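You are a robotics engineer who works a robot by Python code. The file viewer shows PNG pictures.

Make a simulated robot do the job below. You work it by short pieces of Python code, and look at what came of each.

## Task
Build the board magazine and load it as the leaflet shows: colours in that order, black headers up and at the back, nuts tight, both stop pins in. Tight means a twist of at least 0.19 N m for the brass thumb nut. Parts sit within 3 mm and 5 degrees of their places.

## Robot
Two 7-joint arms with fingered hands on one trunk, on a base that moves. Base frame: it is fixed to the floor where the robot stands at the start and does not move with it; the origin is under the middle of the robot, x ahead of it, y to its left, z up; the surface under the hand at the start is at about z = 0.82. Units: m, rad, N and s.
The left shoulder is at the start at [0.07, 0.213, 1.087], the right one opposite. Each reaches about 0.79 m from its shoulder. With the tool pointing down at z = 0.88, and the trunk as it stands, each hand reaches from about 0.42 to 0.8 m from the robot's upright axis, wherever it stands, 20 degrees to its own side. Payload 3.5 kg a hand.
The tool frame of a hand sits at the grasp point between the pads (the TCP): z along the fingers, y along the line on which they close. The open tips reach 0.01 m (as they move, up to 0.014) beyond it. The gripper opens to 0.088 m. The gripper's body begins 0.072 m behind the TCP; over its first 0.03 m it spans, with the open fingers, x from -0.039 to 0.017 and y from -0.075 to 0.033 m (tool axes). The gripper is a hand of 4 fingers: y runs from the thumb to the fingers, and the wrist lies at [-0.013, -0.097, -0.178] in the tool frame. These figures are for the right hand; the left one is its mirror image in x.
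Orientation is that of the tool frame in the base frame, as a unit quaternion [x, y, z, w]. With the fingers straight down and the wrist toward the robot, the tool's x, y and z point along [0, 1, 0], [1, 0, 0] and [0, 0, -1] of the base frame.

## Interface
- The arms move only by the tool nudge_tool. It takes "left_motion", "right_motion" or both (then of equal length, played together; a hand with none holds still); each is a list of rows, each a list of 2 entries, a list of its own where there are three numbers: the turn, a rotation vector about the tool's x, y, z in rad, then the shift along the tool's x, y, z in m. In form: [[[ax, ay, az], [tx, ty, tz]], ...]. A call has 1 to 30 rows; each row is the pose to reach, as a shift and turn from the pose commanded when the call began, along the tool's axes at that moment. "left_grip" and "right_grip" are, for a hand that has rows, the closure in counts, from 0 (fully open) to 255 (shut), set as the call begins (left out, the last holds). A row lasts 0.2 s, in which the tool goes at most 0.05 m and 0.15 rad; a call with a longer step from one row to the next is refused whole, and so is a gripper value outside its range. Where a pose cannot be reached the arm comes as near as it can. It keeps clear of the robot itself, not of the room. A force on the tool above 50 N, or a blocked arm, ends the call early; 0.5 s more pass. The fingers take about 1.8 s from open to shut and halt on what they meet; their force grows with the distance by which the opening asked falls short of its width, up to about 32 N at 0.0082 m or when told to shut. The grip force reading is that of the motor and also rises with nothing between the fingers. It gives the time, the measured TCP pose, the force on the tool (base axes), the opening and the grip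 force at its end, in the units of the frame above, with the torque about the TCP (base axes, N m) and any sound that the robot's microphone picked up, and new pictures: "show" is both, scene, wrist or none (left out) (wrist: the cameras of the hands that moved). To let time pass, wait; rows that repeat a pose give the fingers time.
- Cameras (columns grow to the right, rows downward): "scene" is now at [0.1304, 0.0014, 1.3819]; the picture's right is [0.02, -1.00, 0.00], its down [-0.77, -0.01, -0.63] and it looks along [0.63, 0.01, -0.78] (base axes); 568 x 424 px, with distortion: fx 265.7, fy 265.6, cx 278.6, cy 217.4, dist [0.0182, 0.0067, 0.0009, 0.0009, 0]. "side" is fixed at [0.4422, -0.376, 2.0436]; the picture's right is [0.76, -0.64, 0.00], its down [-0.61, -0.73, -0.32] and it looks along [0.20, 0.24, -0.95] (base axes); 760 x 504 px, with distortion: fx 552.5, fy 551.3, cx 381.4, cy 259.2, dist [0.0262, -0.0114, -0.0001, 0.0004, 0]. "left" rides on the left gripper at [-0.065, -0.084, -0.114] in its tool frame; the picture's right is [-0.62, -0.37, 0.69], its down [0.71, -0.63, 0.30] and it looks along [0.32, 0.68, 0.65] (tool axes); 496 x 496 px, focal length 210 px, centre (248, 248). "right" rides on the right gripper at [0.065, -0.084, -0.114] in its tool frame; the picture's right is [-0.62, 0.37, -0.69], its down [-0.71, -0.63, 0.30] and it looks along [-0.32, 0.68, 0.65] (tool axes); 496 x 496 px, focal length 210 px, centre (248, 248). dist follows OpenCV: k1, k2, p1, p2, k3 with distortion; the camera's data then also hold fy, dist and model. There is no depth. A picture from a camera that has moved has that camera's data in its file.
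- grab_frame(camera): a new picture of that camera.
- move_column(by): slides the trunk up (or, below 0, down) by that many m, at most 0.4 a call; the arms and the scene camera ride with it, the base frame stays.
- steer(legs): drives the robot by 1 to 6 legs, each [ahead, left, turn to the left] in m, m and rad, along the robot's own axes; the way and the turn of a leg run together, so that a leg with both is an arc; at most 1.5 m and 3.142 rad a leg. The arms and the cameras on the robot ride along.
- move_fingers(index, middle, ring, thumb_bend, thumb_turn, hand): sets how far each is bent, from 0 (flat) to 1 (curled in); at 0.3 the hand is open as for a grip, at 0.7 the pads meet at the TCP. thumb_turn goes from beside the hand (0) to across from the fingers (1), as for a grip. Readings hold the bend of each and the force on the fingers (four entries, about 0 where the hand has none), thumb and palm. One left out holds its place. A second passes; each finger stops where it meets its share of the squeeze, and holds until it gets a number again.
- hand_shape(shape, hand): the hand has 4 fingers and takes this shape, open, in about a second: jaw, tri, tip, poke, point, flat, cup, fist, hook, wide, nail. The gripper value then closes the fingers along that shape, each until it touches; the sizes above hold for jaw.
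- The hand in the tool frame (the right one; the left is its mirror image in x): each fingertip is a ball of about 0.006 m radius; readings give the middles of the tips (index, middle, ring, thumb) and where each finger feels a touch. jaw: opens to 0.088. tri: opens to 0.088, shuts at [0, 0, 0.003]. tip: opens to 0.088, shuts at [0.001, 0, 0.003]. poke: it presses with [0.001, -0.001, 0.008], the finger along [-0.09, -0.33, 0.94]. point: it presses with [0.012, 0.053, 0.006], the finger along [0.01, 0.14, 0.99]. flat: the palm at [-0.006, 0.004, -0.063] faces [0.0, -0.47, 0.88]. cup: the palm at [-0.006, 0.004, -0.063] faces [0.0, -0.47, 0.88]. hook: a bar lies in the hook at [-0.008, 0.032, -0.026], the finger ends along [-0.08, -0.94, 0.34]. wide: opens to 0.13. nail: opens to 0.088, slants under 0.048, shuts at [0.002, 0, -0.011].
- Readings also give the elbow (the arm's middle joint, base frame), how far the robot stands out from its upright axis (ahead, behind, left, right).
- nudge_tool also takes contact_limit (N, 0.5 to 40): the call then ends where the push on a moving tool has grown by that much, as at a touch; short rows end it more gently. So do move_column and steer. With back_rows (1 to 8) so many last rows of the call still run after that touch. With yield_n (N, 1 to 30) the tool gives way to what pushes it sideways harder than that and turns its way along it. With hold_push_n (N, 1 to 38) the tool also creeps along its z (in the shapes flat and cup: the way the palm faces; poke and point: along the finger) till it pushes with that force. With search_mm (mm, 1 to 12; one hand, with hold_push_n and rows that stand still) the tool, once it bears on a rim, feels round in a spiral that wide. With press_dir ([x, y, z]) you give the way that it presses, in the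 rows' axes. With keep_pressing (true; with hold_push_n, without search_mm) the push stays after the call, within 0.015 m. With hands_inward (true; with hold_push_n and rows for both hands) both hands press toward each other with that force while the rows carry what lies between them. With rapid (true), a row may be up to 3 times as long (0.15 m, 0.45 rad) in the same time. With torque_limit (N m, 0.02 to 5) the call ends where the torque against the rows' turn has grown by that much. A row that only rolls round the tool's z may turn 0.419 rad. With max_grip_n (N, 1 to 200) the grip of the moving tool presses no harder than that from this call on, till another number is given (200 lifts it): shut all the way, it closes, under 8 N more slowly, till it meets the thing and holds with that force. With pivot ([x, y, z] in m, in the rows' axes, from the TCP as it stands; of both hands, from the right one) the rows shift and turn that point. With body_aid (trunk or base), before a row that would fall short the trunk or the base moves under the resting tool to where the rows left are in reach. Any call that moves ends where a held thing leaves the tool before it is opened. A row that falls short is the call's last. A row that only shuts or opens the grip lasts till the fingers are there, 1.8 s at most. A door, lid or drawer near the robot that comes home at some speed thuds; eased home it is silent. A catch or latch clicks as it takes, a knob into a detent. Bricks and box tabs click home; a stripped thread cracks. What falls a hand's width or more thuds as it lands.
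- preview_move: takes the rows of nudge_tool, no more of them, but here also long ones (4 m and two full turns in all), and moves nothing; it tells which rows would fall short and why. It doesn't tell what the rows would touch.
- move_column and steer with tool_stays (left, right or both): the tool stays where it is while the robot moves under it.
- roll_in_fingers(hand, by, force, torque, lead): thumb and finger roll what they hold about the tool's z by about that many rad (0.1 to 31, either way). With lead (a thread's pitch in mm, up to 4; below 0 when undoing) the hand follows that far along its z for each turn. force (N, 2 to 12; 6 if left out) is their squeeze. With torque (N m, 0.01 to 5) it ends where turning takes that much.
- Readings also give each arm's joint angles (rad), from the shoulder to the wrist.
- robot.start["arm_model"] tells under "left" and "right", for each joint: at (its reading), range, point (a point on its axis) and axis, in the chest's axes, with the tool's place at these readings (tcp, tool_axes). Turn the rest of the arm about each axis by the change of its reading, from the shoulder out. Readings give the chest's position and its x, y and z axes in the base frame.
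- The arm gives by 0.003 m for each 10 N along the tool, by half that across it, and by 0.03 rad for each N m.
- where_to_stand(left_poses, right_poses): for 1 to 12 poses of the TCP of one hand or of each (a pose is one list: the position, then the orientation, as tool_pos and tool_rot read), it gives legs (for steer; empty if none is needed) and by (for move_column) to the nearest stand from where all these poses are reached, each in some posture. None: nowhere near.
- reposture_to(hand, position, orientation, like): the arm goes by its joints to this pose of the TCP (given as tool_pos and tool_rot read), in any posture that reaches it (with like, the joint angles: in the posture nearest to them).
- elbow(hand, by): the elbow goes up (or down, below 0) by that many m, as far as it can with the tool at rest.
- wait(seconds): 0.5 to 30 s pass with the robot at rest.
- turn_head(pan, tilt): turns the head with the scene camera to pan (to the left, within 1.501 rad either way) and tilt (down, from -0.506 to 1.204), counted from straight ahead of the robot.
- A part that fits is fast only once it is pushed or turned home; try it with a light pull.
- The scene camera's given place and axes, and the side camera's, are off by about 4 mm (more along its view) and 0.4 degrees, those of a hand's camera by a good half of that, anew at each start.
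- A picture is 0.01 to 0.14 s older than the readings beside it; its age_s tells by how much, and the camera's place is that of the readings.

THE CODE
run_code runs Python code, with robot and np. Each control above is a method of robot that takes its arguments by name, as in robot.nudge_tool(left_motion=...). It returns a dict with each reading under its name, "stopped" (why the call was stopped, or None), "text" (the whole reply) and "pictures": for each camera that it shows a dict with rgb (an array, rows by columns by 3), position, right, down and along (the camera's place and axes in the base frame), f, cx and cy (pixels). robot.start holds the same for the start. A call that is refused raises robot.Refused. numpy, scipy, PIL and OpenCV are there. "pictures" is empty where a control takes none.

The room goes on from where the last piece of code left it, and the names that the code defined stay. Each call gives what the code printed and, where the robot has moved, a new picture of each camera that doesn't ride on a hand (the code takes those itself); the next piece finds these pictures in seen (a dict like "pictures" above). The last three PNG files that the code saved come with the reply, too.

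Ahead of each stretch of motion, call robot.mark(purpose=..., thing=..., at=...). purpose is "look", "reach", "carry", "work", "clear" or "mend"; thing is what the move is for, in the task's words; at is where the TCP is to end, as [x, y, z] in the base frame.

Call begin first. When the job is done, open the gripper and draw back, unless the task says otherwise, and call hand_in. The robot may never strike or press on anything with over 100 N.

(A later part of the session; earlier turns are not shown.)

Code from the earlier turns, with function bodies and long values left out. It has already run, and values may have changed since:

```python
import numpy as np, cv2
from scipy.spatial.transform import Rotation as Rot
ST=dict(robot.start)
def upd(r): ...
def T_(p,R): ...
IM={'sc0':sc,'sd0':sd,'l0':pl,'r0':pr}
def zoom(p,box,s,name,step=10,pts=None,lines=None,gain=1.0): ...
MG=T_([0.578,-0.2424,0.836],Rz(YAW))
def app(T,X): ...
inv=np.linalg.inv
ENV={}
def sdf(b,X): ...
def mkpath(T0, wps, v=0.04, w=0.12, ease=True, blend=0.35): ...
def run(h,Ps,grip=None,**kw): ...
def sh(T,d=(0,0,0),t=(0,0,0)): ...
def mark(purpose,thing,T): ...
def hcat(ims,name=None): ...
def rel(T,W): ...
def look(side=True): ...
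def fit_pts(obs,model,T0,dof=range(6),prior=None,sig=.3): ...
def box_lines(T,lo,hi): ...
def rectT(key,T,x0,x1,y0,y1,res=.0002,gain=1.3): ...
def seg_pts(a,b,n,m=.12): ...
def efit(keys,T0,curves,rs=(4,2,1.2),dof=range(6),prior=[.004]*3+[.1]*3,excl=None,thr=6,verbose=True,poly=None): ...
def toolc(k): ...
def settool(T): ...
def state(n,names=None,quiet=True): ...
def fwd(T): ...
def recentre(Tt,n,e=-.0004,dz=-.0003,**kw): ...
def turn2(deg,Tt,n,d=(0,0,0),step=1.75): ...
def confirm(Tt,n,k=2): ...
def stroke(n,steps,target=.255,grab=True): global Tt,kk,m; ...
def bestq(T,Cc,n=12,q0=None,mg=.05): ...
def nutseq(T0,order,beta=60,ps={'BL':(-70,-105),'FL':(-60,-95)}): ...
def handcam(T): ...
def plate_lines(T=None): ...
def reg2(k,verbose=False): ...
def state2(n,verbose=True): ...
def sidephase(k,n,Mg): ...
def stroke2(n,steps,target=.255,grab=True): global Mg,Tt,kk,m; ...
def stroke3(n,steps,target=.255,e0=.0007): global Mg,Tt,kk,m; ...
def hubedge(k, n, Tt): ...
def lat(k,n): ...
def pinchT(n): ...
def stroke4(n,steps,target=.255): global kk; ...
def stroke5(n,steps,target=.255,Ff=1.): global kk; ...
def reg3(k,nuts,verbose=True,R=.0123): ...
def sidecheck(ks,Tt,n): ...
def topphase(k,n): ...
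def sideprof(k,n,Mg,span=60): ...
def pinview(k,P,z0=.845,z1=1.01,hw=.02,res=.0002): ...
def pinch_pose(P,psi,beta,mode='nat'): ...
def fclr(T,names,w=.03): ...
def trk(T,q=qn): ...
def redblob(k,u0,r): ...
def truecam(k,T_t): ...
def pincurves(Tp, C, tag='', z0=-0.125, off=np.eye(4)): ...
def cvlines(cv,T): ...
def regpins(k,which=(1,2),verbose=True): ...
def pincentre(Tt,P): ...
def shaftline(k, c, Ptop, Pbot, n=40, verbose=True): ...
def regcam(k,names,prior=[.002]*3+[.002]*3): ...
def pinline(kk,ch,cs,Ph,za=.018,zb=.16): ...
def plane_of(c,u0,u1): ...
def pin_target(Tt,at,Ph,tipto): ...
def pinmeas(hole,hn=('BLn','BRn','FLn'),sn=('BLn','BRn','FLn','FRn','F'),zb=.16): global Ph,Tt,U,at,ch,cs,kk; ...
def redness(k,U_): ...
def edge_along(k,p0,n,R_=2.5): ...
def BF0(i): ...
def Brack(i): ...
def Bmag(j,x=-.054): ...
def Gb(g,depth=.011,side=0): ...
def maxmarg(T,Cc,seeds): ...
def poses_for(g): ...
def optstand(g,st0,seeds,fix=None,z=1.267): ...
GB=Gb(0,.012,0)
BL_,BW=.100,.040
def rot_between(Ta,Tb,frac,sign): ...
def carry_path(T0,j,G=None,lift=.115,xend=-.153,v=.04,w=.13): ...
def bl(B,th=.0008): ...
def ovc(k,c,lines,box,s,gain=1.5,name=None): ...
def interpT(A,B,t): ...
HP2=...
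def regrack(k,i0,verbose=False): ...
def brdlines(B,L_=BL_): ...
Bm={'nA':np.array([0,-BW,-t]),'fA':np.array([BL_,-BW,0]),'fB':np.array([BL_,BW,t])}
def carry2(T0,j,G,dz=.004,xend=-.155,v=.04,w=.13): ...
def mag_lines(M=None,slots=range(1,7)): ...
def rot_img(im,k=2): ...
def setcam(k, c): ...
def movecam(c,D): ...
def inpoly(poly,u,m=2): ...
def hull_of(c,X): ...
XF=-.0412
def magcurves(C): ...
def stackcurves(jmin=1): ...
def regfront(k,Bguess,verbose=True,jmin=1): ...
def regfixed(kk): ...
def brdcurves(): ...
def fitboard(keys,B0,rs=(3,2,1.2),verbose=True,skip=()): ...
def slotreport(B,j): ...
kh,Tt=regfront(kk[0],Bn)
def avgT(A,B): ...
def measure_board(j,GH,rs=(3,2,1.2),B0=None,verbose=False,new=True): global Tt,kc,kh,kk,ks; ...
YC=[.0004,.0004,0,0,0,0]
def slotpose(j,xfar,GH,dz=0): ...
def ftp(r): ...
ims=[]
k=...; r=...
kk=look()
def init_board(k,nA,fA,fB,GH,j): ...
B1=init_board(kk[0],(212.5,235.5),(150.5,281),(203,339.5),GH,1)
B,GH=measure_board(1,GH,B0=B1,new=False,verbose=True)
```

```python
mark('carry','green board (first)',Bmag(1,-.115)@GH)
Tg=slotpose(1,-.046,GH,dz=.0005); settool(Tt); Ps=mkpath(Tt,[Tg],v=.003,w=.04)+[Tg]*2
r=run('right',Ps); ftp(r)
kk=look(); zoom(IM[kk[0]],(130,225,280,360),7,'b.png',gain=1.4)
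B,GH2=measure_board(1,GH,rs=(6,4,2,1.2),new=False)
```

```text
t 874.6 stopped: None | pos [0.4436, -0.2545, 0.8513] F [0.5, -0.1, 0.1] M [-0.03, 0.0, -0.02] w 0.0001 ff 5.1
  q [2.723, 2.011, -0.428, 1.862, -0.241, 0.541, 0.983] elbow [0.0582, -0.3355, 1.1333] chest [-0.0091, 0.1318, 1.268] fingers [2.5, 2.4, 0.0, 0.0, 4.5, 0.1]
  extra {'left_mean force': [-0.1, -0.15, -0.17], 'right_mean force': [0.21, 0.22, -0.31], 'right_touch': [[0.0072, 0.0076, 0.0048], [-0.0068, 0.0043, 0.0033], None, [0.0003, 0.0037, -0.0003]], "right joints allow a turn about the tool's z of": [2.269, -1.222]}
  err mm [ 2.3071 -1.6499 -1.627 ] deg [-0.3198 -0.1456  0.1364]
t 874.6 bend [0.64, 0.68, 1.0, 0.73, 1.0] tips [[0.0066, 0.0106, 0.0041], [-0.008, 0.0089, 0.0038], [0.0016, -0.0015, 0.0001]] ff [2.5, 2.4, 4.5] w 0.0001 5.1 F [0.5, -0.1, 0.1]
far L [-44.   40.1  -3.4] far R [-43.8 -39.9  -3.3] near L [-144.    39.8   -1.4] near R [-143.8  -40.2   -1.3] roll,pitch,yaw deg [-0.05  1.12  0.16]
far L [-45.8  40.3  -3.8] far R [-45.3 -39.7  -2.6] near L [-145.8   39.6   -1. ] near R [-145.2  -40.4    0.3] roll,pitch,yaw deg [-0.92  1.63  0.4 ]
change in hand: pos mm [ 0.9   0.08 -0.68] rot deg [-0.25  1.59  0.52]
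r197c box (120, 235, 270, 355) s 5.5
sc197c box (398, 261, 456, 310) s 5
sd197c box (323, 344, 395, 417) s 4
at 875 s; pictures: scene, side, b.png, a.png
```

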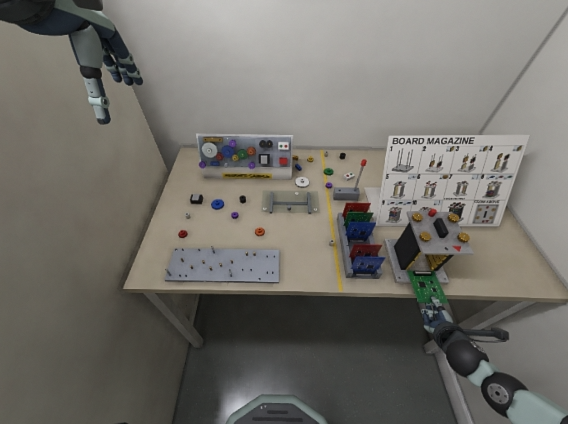

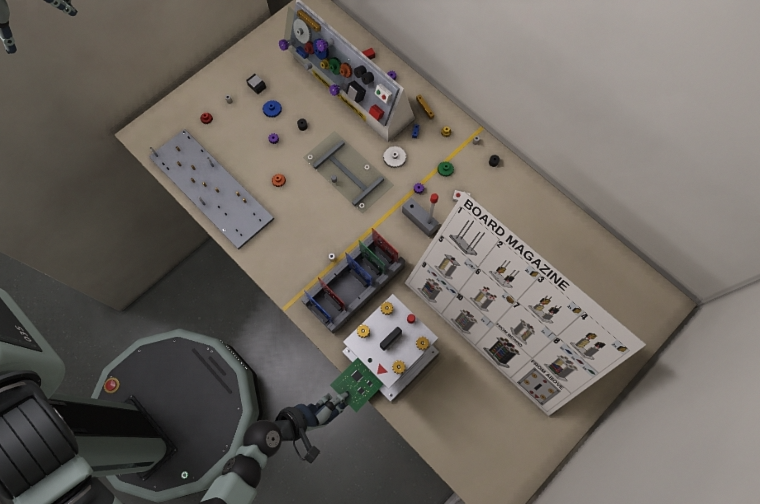

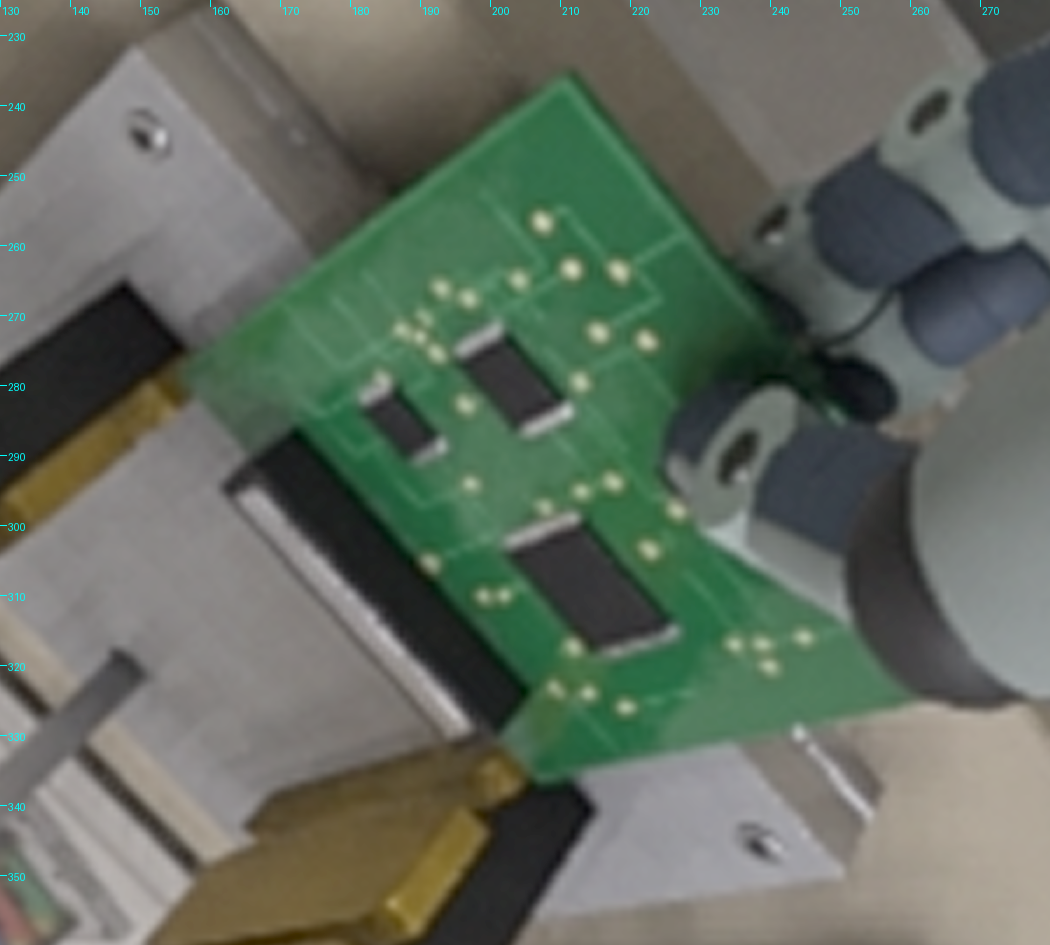

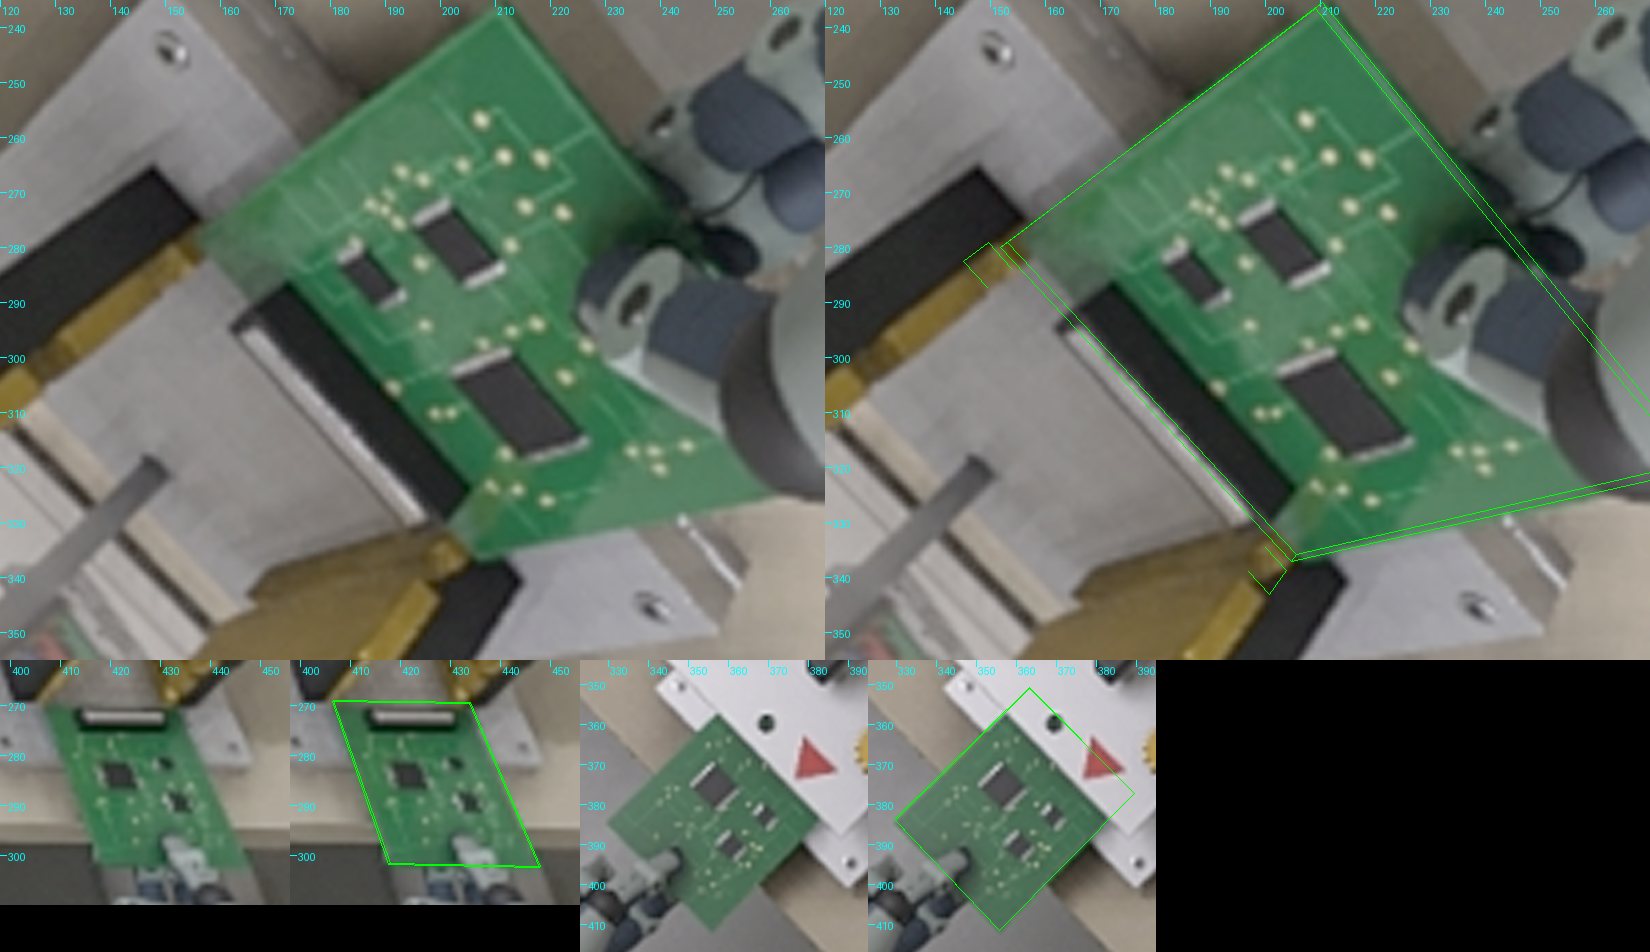

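```python
B196=regfront('r196',toolc('r196')@inv(GH),False)[1]@inv(GH)
ims=[rectT('r196c',B196@T_([0,0,z],np.eye(3)),.07,.11,-.045,.045,.00012,gain=1.6) for z in(.0008,.0088)]+[rectT('sd196c',B196@T_([0,0,.0088],np.eye(3)),.07,.11,-.045,.045,.00012,gain=1.6),rectT('sc196c',B196@T_([0,0,.0088],np.eye(3)),.07,.11,-.045,.045,.00012,gain=1.6)]
ims.append(rectT('r196c',B196@T_([.084,0,0],np.stack([[0,0,1],[0,1,0],[-1,0,0]],1)),-.006,.018,-.045,.045,.00012,gain=1.6))
hcat(ims,'a.png')
```

```text
at 875 s; pictures: a.png
```

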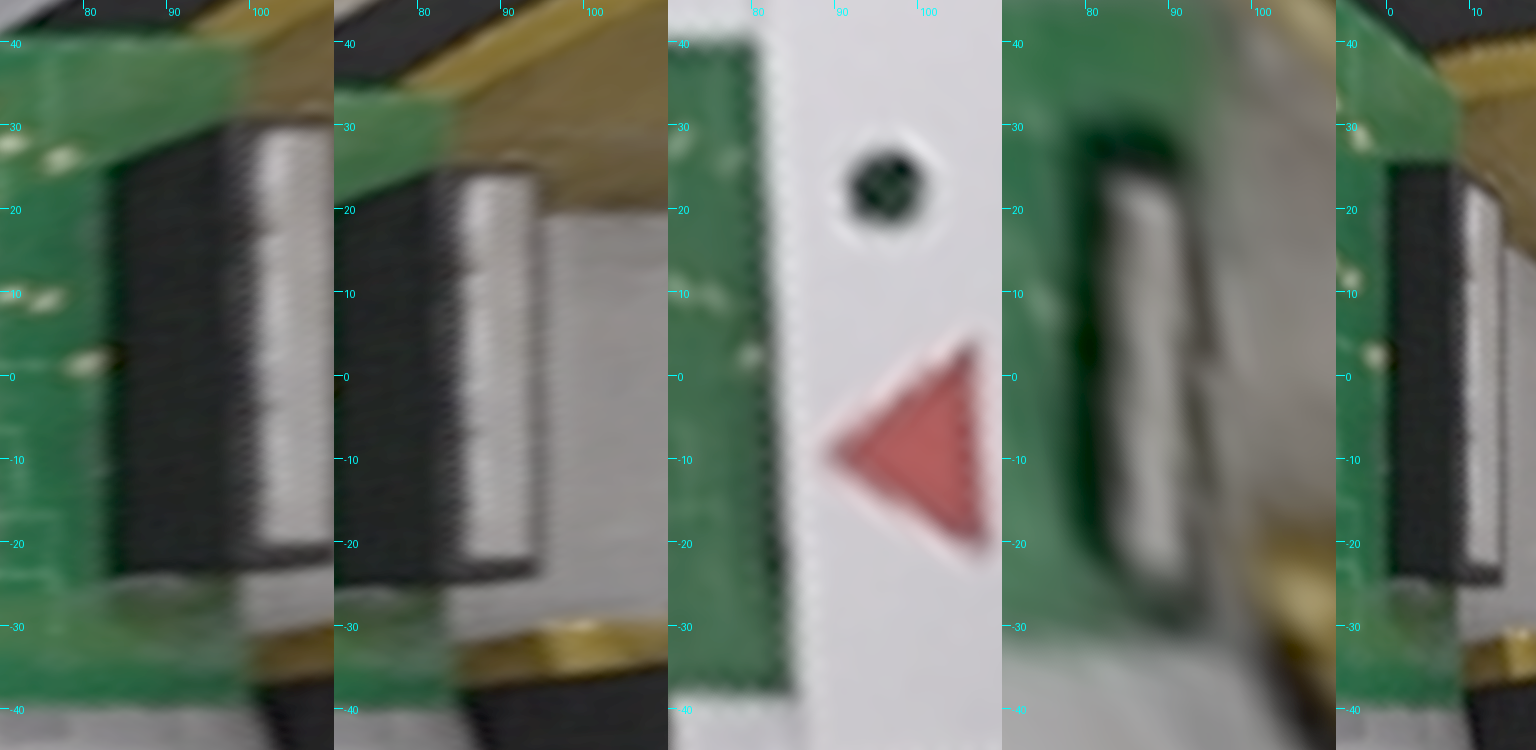

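```python
def brdcurves():
    t=.0008
    return {'near':seg_pts([0,-BW,-t],[0,-.014,-t],8,.1),'sideA':seg_pts([0,-BW,-t],[BL_,-BW,-t],16,.05),'sideB':seg_pts([0,BW,t],[BL_,BW,t],20,.04),'farA':seg_pts([BL_,-BW,t],[BL_,-.029,t],3,.15),'farB':seg_pts([BL_,BW,t],[BL_,.033,t],2,.25),
            'hN':seg_pts([.0836,-.025,t],[.0836,.025,t],16,.05),'hL':seg_pts([.0836,.0253,t],[.0836,.0253,.008],4,.2),'hR':seg_pts([.085,-.0247,t],[.094,-.0247,t],4,.15),
            'oA':seg_pts([0,-BW,0],[.075,-BW,0],10,.05),'oB':seg_pts([0,BW,0],[.075,BW,0],10,.05),'oN':(np.vstack([seg_pts([0,s*BW,0],[0,s*.02,0],4,.15)[0] for s in(1,-1)]),np.tile([0,1.,0],(8,1))),'oF':(np.vstack([seg_pts([BL_,s*BW,0],[BL_,s*.028,0],2,.25)[0] for s in(1,-1)]),np.tile([0,1.,0],(4,1)))}
def fitboard(keys,B0,rs=(3,2,1.2),verbose=True,skip=()):
    cv=brdcurves(); hand=['near','sideA','sideB','farA','farB','hN','hL','hR']; oth=['oA','oB','oN','oF']
    ex={k:(oth if k[0]=='r' else hand+(['oF'] if k[:2]=='sd' else []))+list(skip) for k in keys}
    return efit(keys,B0,cv,rs=rs,prior=[.004]*3+[.1]*3,excl=ex,poly=HP2,verbose=verbose)
def brdlines(B,L_=BL_): return box_lines(B,[0,-BW,-.0008],[L_,BW,.0008])+box_lines(B,[.0836,-.025,.0008],[.0955,.025,.0088])
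print('check on r196:'); slotreport(fitboard(['r196c'],B196),1)
B1=init_board(kk[0],(211.5,235.5),(155.5,278.5),(207,337),GH,1); slotreport(B1,1)
B,GH2=measure_board(1,GH,B0=B1,new=False,verbose=True)
```

```text
check on r196:
r196c {'near': (7, 0.0, 0.06), 'sideA': (16, -0.09, 0.17), 'sideB': (10, 0.27, 0.41), 'farA': (3, -0.49, 0.49), 'farB': (2, 0.4, 0.48), 'hN': (16, 0.04, 0.08), 'hL': (4, -0.05, 0.05), 'hR': (4, 0.58, 0.58)}
sd [0.56 0.17 0.59 5.43 3.98 3.18]
far L [-45.8  34.5   6.7] far R [-49.1 -43.8  -9.5] near L [-145.6   39.4    3. ] near R [-148.9  -38.8  -13.2] roll,pitch,yaw deg [11.61 -2.41 -2.61]
res px {'r197cnA': (-0.0, -0.0), 'r197cfA': (0.1, 0.1), 'r197cfB': (-0.1, -0.1)} sd [1.34 0.34 1.54 9.49 9.9  5.18]
far L [-46.7  41.3  -4.5] far R [-45.7 -38.7  -5.2] near L [-146.5   40.1    0.5] near R [-145.6  -39.9   -0.2] roll,pitch,yaw deg [0.51 2.89 0.7 ]
r197 {'ps+1': (15, 0.11, 0.11), 'ps-1': (14, 0.01, 0.05), 'outL': (17, -0.01, 0.21), 'midL': (20, -0.23, 0.23), 'loL': (12, 0.03, 0.33), 'hiL': (4, -0.41, 0.41), 'outR': (13, -0.72, 0.72), 'midR': (18, 0.09, 0.09), 'inR': (18, 0.16, 0.18), 'loR': (12, -0.56, 0.56), 'hiR': (7, 0.6, 0.6)}
sd [0.23 0.06 0.06 0.95 2.69 1.06]
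pos mm [ 1.84 -1.27 -1.09] rot deg [-0.03 -0.    0.22]
r197c {'near': (7, 0.02, 0.06), 'sideA': (16, -0.03, 0.32), 'sideB': (9, 0.06, 0.25), 'farA': (3, -0.21, 0.21), 'farB': (2, 0.65, 0.65), 'hN': (16, 0.08, 0.08), 'hL': (4, -0.05, 0.05), 'hR': (4, 0.17, 0.17)}
sd [0.78 0.19 0.72 5.97 4.26 4.21]
far L [-46.5  41.1  -5.2] far R [-45.2 -38.9  -6.3] near L [-146.3   39.4    1.1] near R [-145.   -40.6   -0.1] roll,pitch,yaw deg [0.81 3.59 0.94]
r197c {'near': (7, -0.03, 0.03), 'sideA': (16, -0.09, 0.25), 'sideB': (8, 0.16, 0.19), 'farA': (3, -0.18, 0.18), 'farB': (2, 0.68, 0.68), 'hN': (16, 0.06, 0.06), 'hL': (4, -0.01, 0.03), 'hR': (4, 0.23, 0.23)}
sd197c {'oA': (10, -0.08, 0.12), 'oB': (10, -0.18, 0.18), 'oN': (8, 0.05, 0.06)}
sc197c {'oA': (10, 0.16, 0.19), 'oB': (9, 0.23, 0.43), 'oN': (8, 0.01, 0.27), 'oF': (2, -0.6, 0.6)}
sd [0.24 0.16 0.28 4.28 2.65 2.66]
far L [-46.5  41.   -5.2] far R [-45.3 -39.   -6.2] near L [-146.3   39.4    1. ] near R [-145.1  -40.6   -0. ] roll,pitch,yaw deg [0.72 3.56 0.91]
change in hand: pos mm [-0.07 -0.26  0.68] rot deg [1.   3.79 1.16]
r197c box (120, 235, 270, 355) s 5.5
sc197c box (398, 261, 456, 310) s 5
sd197c box (323, 345, 395, 417) s 4
at 875 s; pictures: a.png
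```

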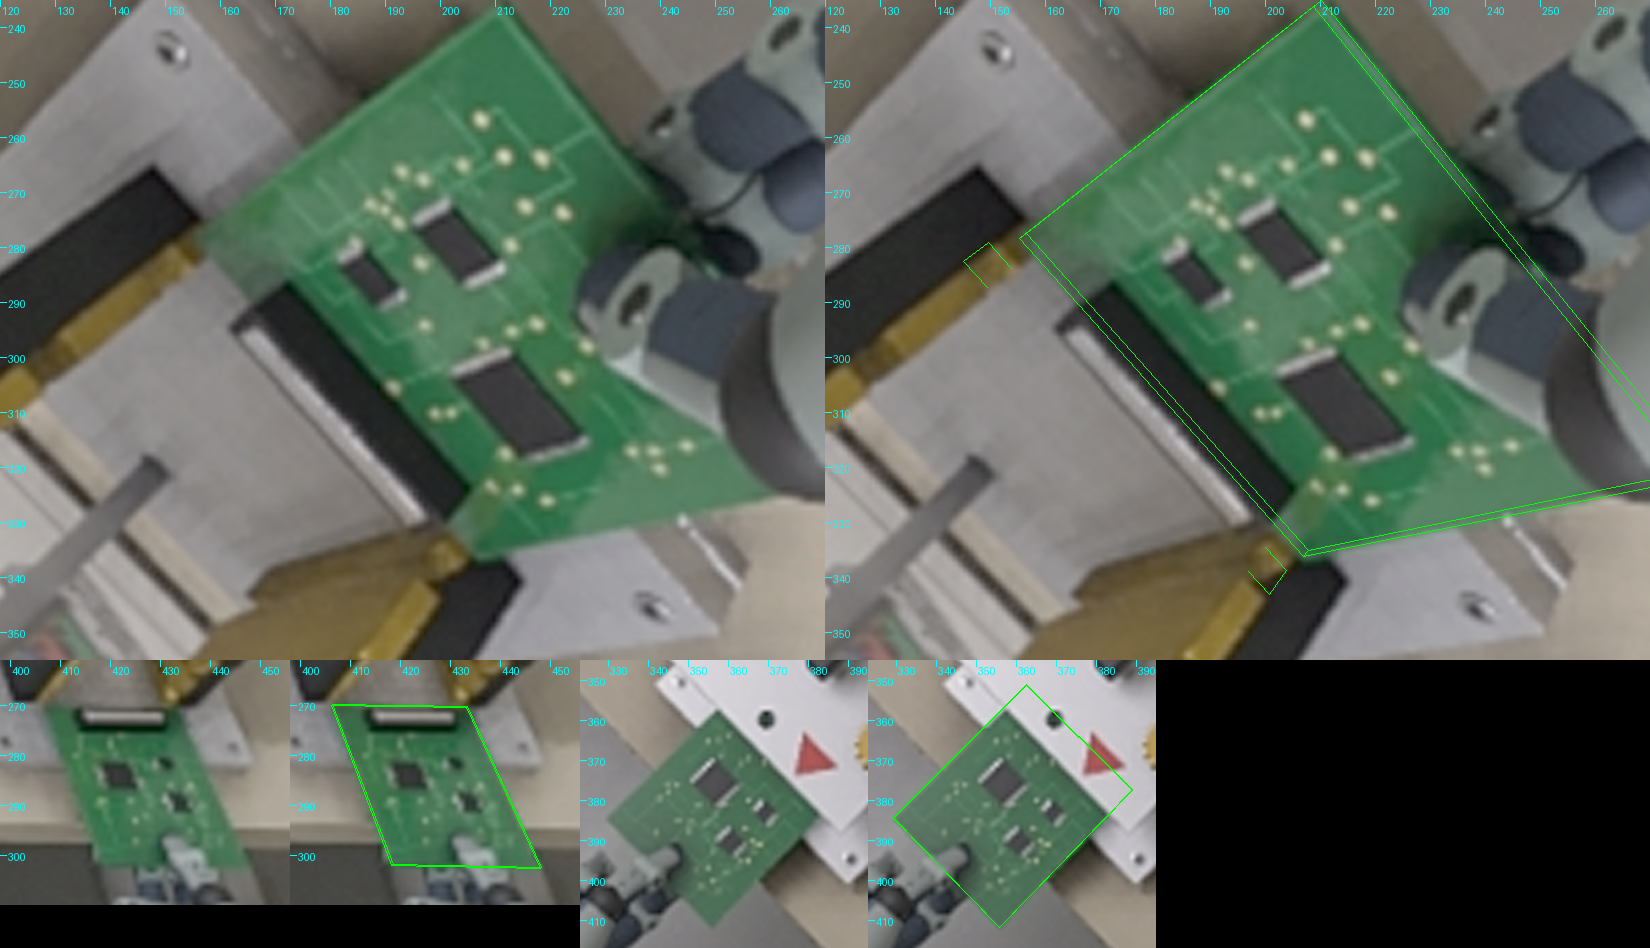

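```python
GH=GH2
def slotpose(j,xfar,GH,dz=0,pitch=0): return Bmag(j,xfar)@T_([0,YC[j-1],dz],Rot.from_rotvec([0,np.radians(pitch),0]).as_matrix())@T_([-BL_,0,0],np.eye(3))@GH
Tg=slotpose(1,-.044,GH,dz=.0003,pitch=.8); settool(Tt); Ps=mkpath(Tt,[Tg],v=.002,w=.02)+[Tg]
r=run('right',Ps); ftp(r)
B,GH=measure_board(1,GH,rs=(4,2,1.2))
```

```text
t 876.0 stopped: None | pos [0.4463, -0.2529, 0.8543] F [0.2, 0.3, -0.1] M [-0.04, 0.0, 0.01] w 0.0001 ff 4.4
  q [2.723, 2.053, -0.442, 1.85, -0.326, 0.525, 0.913] elbow [0.057, -0.3353, 1.1224] chest [-0.0091, 0.1317, 1.268] fingers [2.5, 2.5, 0.1, 0.0, 4.6, 0.0]
  extra {'right_touch': [[0.0073, 0.0068, 0.0042], [-0.0066, 0.0044, 0.0027], None, [0.0003, 0.0035, -0.0002]], "right joints allow a turn about the tool's z of": [2.094, -1.047]}
  err mm [ 3.1129 -0.3355  0.4058] deg [ 0.0296 -0.0947  0.3353]
t 876.0 bend [0.64, 0.68, 1.0, 0.73, 1.0] tips [[0.0066, 0.0106, 0.0041], [-0.008, 0.0089, 0.0038], [0.0016, -0.0015, 0.0001]] ff [2.5, 2.5, 4.6] w 0.0001 4.4 F [0.2, 0.3, -0.1]
far L [-44.4  40.5  -0. ] far R [-44.4 -39.5   0.1] near L [-144.4   40.4    3.4] near R [-144.4  -39.6    3.5] roll,pitch,yaw deg [-0.09  1.97  0.01]
far L [-44.2  40.6  -0.1] far R [-43.9 -39.4  -0.2] near L [-144.1   40.3    3.1] near R [-143.8  -39.7    3. ] roll,pitch,yaw deg [0.07 1.85 0.21]
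change in hand: pos mm [-0.5   0.01  0.73] rot deg [-0.13  1.18 -0.01]
r198c box (120, 235, 270, 355) s 5.5
sc198c box (398, 260, 456, 309) s 5
sd198c box (323, 344, 395, 417) s 4
at 876 s; pictures: scene, side, a.png
```

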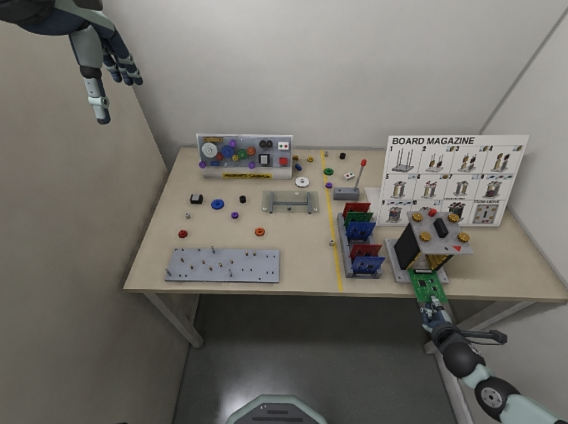

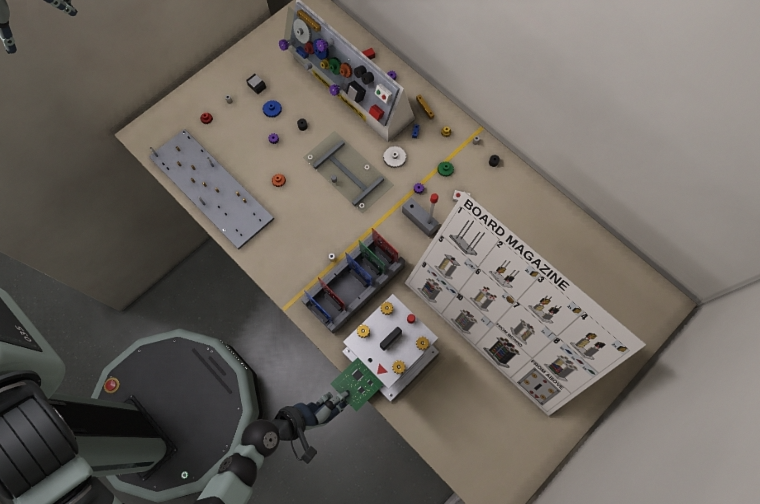

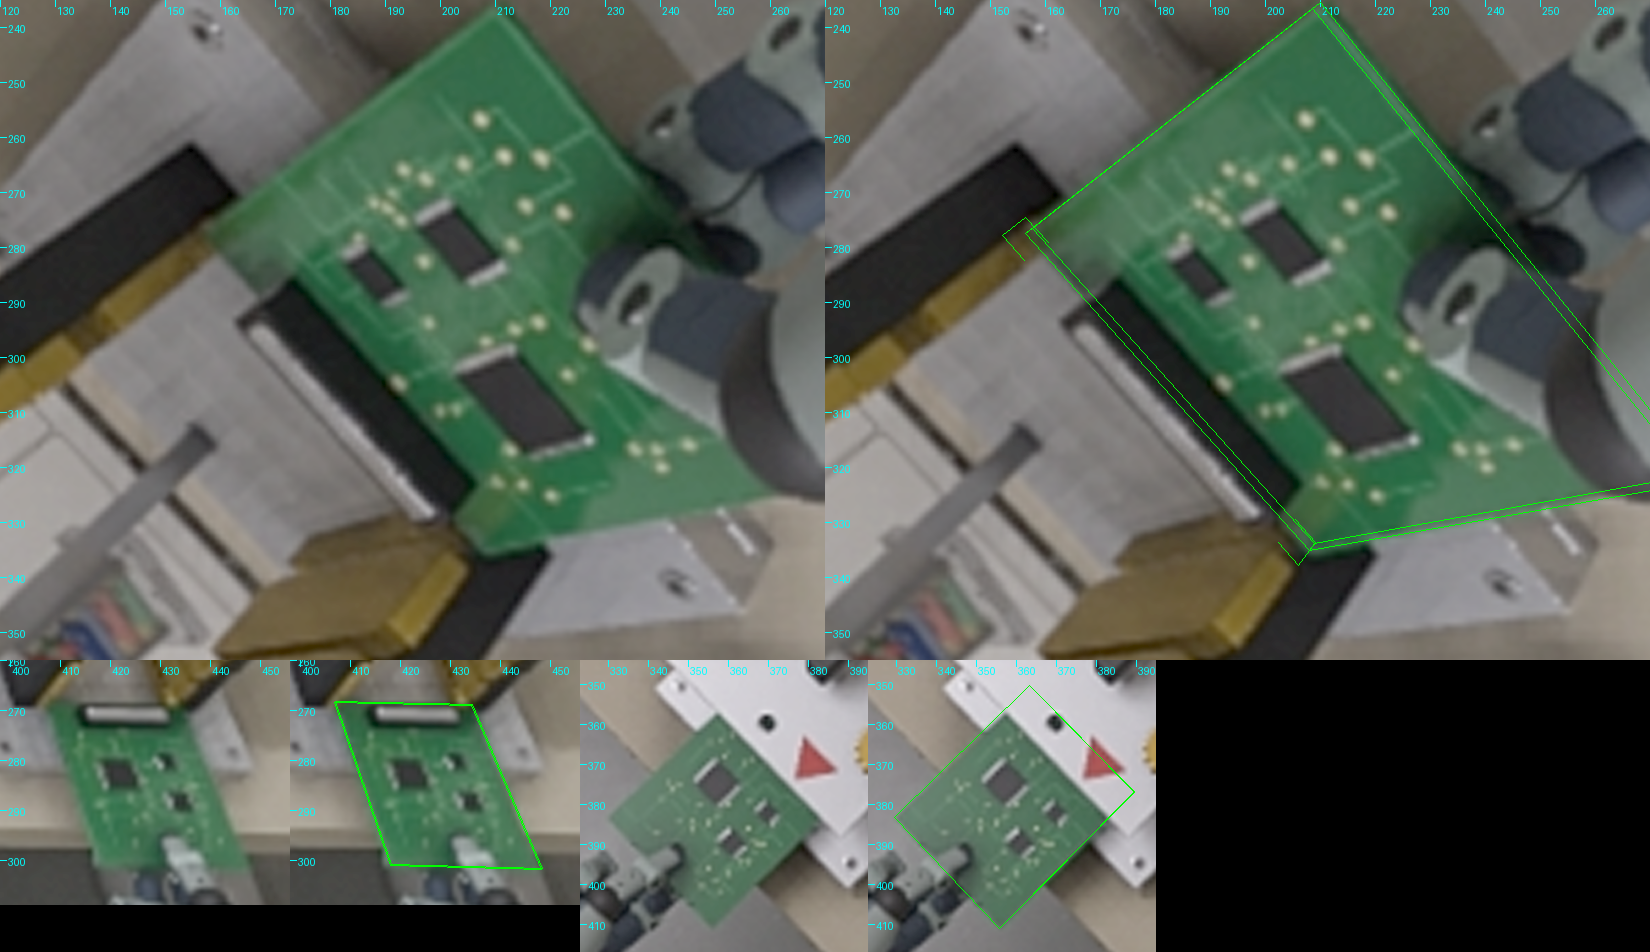

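```python
def handS(ft):
    S=[]
    for p in ft[:2]:
        S+=[[p[0],p[1],p[2],.0062],[p[0],p[1]+.004,-.010,.0075],[p[0]*.9,p[1]/2+.018,-.028,.0085],[p[0]*.8-.002,.025,-.05,.011],[p[0]*.7-.002,.015,-.07,.014]]
    p=ft[3]; S+=[[p[0],p[1],p[2],.0072],[p[0],p[1]-.004,-.009,.0095],[0,p[1]/2-.0155,-.028,.011],[-.002,-.028,-.052,.018]]
    S+=[[-.021,-.005,-.048,.006],[-.023,0,-.033,.0075],[-.025,.017,-.035,.008],[-.028,.022,-.055,.01],[-.026,.012,-.078,.013],[-.022,-.02,-.09,.017]]
    return np.array(S)
def hclr(T,ft=None,names=('table','base','plate','stackL','stackR')):
    S=handS(np.array(ST['right_fingertips'] if ft is None else ft)); X=app(T,S[:,:3]); o=[]
    for n in names:
        if n in ENV: d=sdf(ENV[n],X)-S[:,3]; o.append((round(float(d.min())*1000,1),n,int(d.argmin())))
    return sorted(o)[:2]
rel(inv(GH),inv(GB))
for xf in(-.02,-.01,-.005,0,.005,.01): print(xf,hclr(slotpose(1,xf,GH,pitch=.5)))
settool(Tt); ex=MG[:3,0]
Ps=[sh(Tt,ex*d+[0,0,.0003]) for d in(.002,.004,.007,.010,.013)]
r=run('right',Ps,contact_limit=2); ftp(r)
B,GH2=measure_board(1,GH,rs=(4,2,1.2))
```

```text
pos mm [-0.23 -1.55 -3.8 ] rot deg [ 9.21 -0.05  5.01]
-0.02 [(13.9, 'table', 6), (21.7, 'base', 5)]
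-0.01 [(11.1, 'table', 6), (12.1, 'base', 5)]
-0.005 [(7.5, 'base', 5), (8.0, 'table', 7)]
0 [(3.3, 'base', 5), (4.2, 'table', 7)]
0.005 [(0.4, 'base', 5), (1.5, 'table', 7)]
0.01 [(0.0, 'base', 5), (0.8, 'table', 7)]
t 877.6 stopped: stopped in row 5 (right hand): the force on the tool changed by as much as was asked; the commanded pose now lies on the row's line, as far along as the tool got | pos [0.4514, -0.2539, 0.8544] F [-0.5, -0.5, -0.5] M [0.03, 0.0, 0.0] w 0.0004 ff 1.1
  q [2.752, 2.063, -0.442, 1.836, -0.3, 0.529, 0.915] elbow [0.0587, -0.3334, 1.1225] chest [-0.0091, 0.1319, 1.268] fingers [0.8, 0.2, 0.1, 0.1, 0.7, 0.0]
  extra {'right_touch': [[0.0067, 0.0051, 0.0042], None, None, [-0.001, 0.0001, 0.0016]], "right joints allow a turn about the tool's z of": [2.094, -1.047], 'stopped in row 5 (right hand)': "the force on the tool changed by as much as was asked; the commanded pose now lies on the row's line, as far along as the tool got"}
  err mm [-5.0441 -2.2697 -0.6535] deg [-0.1613  0.024   0.1548]
t 877.6 bend [0.66, 0.69, 1.0, 0.72, 1.0] tips [[0.0059, 0.0092, 0.0038], [-0.0074, 0.0078, 0.0031], [0.0007, -0.0051, 0.0019]] ff [0.8, 0.2, 0.7] w 0.0004 1.1 F [-0.5, -0.5, -0.5]
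far L [-41.3  41.2   0.4] far R [-40.9 -38.8   1.3] near L [-141.3   40.8    0.9] near R [-140.9  -39.2    1.8] roll,pitch,yaw deg [-0.66  0.29  0.26]
far L [-41.1  41.8   0.4] far R [-40.2 -38.2   0.9] near L [-141.1   40.7    0.6] near R [-140.2  -39.3    1.1] roll,pitch,yaw deg [-0.36  0.15  0.66]
change in hand: pos mm [-4.55  0.36 -2.21] rot deg [-0.53 -1.63  0.25]
r199c box (120, 235, 270, 355) s 5.5
sc199c box (398, 259, 455, 309) s 5
sd199c box (324, 342, 396, 415) s 4
at 878 s; pictures: scene, side, a.png
```

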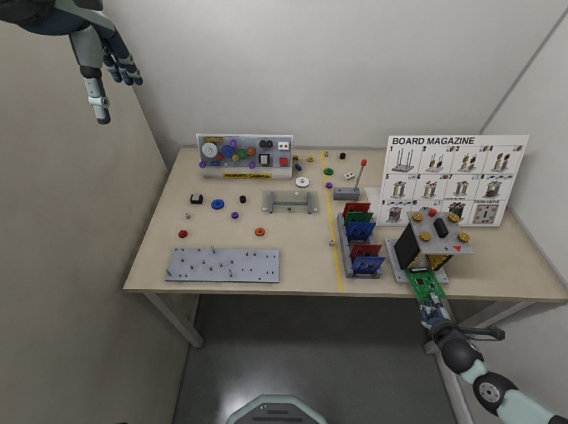

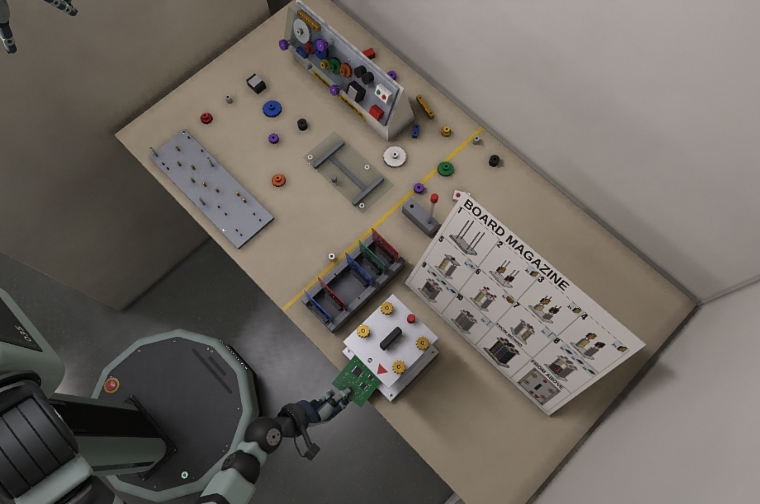

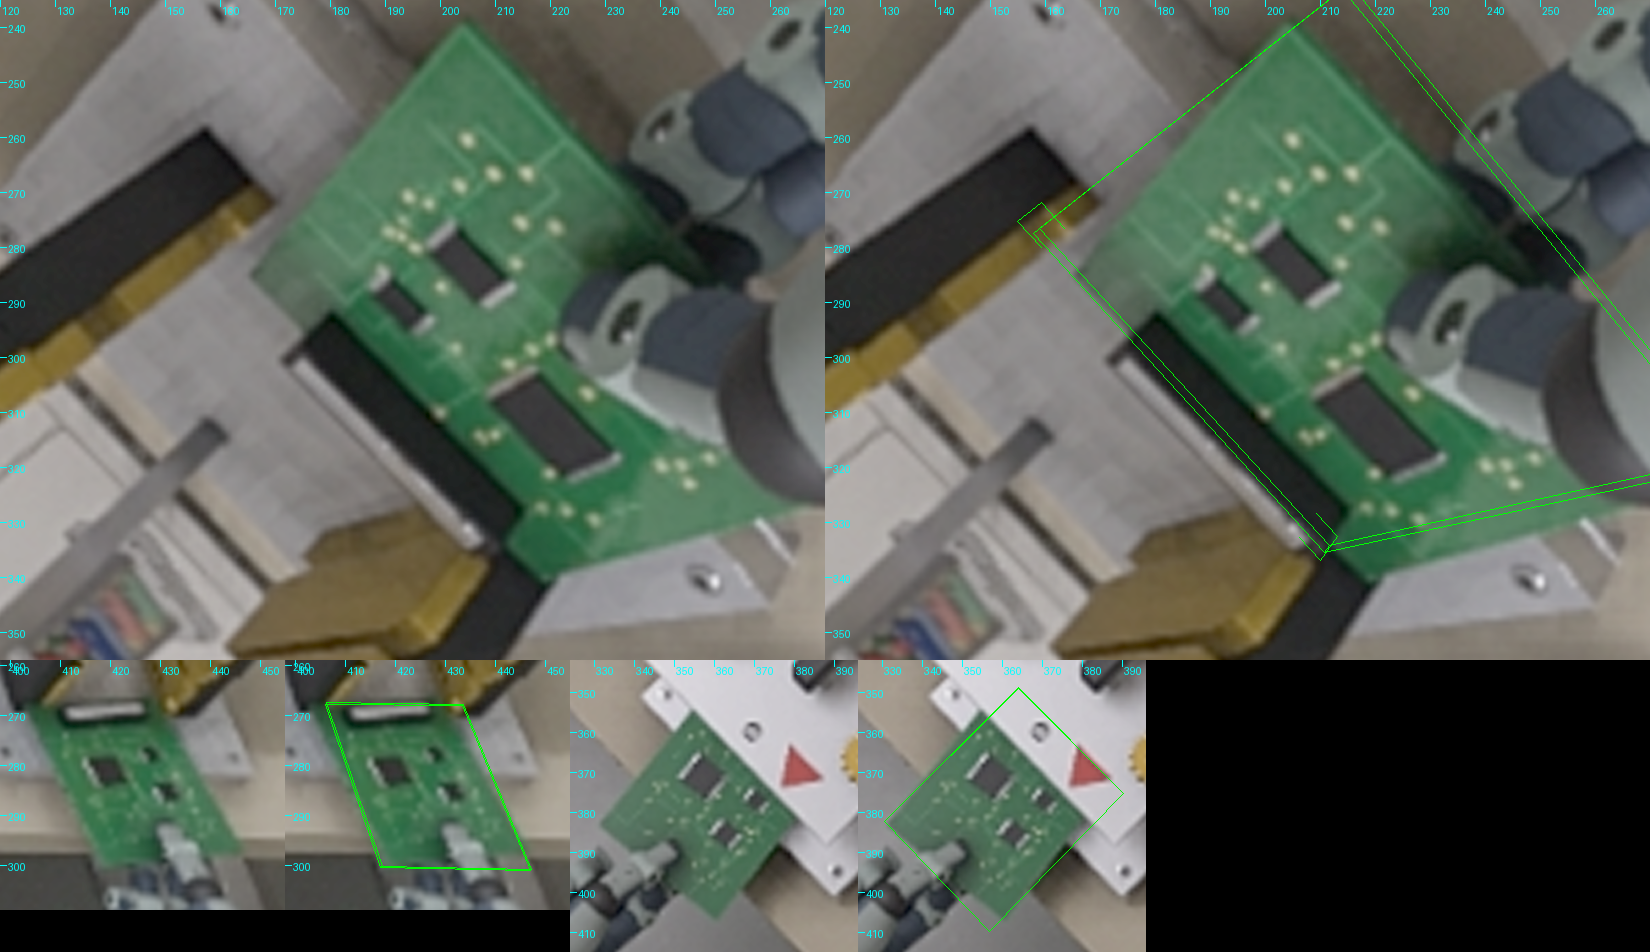

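```python
B1=init_board(kk[0],(204.3,238.7),(165.3,285),(218.5,340.8),GH,1); slotreport(B1,1)
B,GH2=measure_board(1,GH,B0=B1,new=False,verbose=True)
FRONT=MG@T_([XF,0,0],np.stack([[0,-1,0],[0,0,1],[-1,0,0]],1))
hcat([rectT(k,FRONT,a,b,-.003,.045,.00008,gain=1.9) for k in('r197c','r198c','r199c') for a,b in((-.052,-.03),(.03,.052))],'b.png')
```

```text
res px {'r199cnA': (0.0, -0.0), 'r199cfA': (0.0, 0.1), 'r199cfB': (-0.0, -0.0)} sd [1.4  0.36 1.31 9.28 9.03 5.99]
far L [-42.1  51.7  -1.6] far R [-32.2 -27.7  -2.8] near L [-141.1   39.2    5.9] near R [-131.1  -40.2    4.6] roll,pitch,yaw deg [0.63 4.31 7.17]
r199 {'ps+1': (15, 0.1, 0.2), 'ps-1': (15, -0.01, 0.04), 'outL': (17, 0.01, 0.15), 'midL': (19, -0.28, 0.28), 'loL': (15, -0.07, 0.18), 'hiL': (6, -0.36, 0.37), 'outR': (17, -0.9, 0.9), 'midR': (19, 0.19, 0.19), 'inR': (18, 0.12, 0.12), 'loR': (13, -0.43, 0.47), 'hiR': (8, 0.43, 0.43)}
sd [0.2  0.06 0.05 0.93 2.72 1.13]
pos mm [ 0.12 -1.43 -0.13] rot deg [-0.03 -0.03  0.22]
r199c {'near': (8, -0.01, 0.06), 'sideA': (16, -0.04, 0.13), 'sideB': (8, -0.01, 0.15), 'farA': (3, -0.03, 0.03), 'farB': (2, 0.65, 0.65), 'hN': (16, 0.02, 0.05), 'hL': (4, 0.05, 0.05), 'hR': (4, 0.13, 0.13)}
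sd [0.57 0.2  0.43 4.33 2.8  3.22]
far L [-43.2  51.2  -1.9] far R [-33.5 -28.2  -2.7] near L [-142.1   39.     6.9] near R [-132.4  -40.4    6.1] roll,pitch,yaw deg [0.28 5.06 6.99]
r199c {'near': (8, -0.05, 0.08), 'sideA': (16, 0.04, 0.26), 'sideB': (8, -0.0, 0.11), 'farA': (3, -0.07, 0.07), 'farB': (2, 0.51, 0.51), 'hN': (16, 0.04, 0.04), 'hL': (4, 0.12, 0.12), 'hR': (4, 0.07, 0.11)}
sd199c {'oA': (9, -0.1, 0.19), 'oB': (10, -0.32, 0.32), 'oN': (8, -0.03, 0.14)}
sc199c {'oA': (10, 0.16, 0.22), 'oB': (10, -0.29, 0.33), 'oN': (8, 0.11, 0.18), 'oF': (4, 0.46, 0.87)}
sd [0.27 0.21 0.24 3.7  2.19 3.12]
far L [-43.   51.3  -1.9] far R [-33.  -28.1  -3.1] near L [-141.8   38.7    6.7] near R [-131.8  -40.6    5.5] roll,pitch,yaw deg [0.54 4.98 7.21]
change in hand: pos mm [-0.88 -1.22  3.1 ] rot deg [0.29 3.17 6.9 ]
r199c box (120, 235, 270, 355) s 5.5
sc199c box (394, 258, 455, 308) s 5
sd199c box (324, 340, 395, 413) s 4
at 878 s; pictures: a.png, b.png
```

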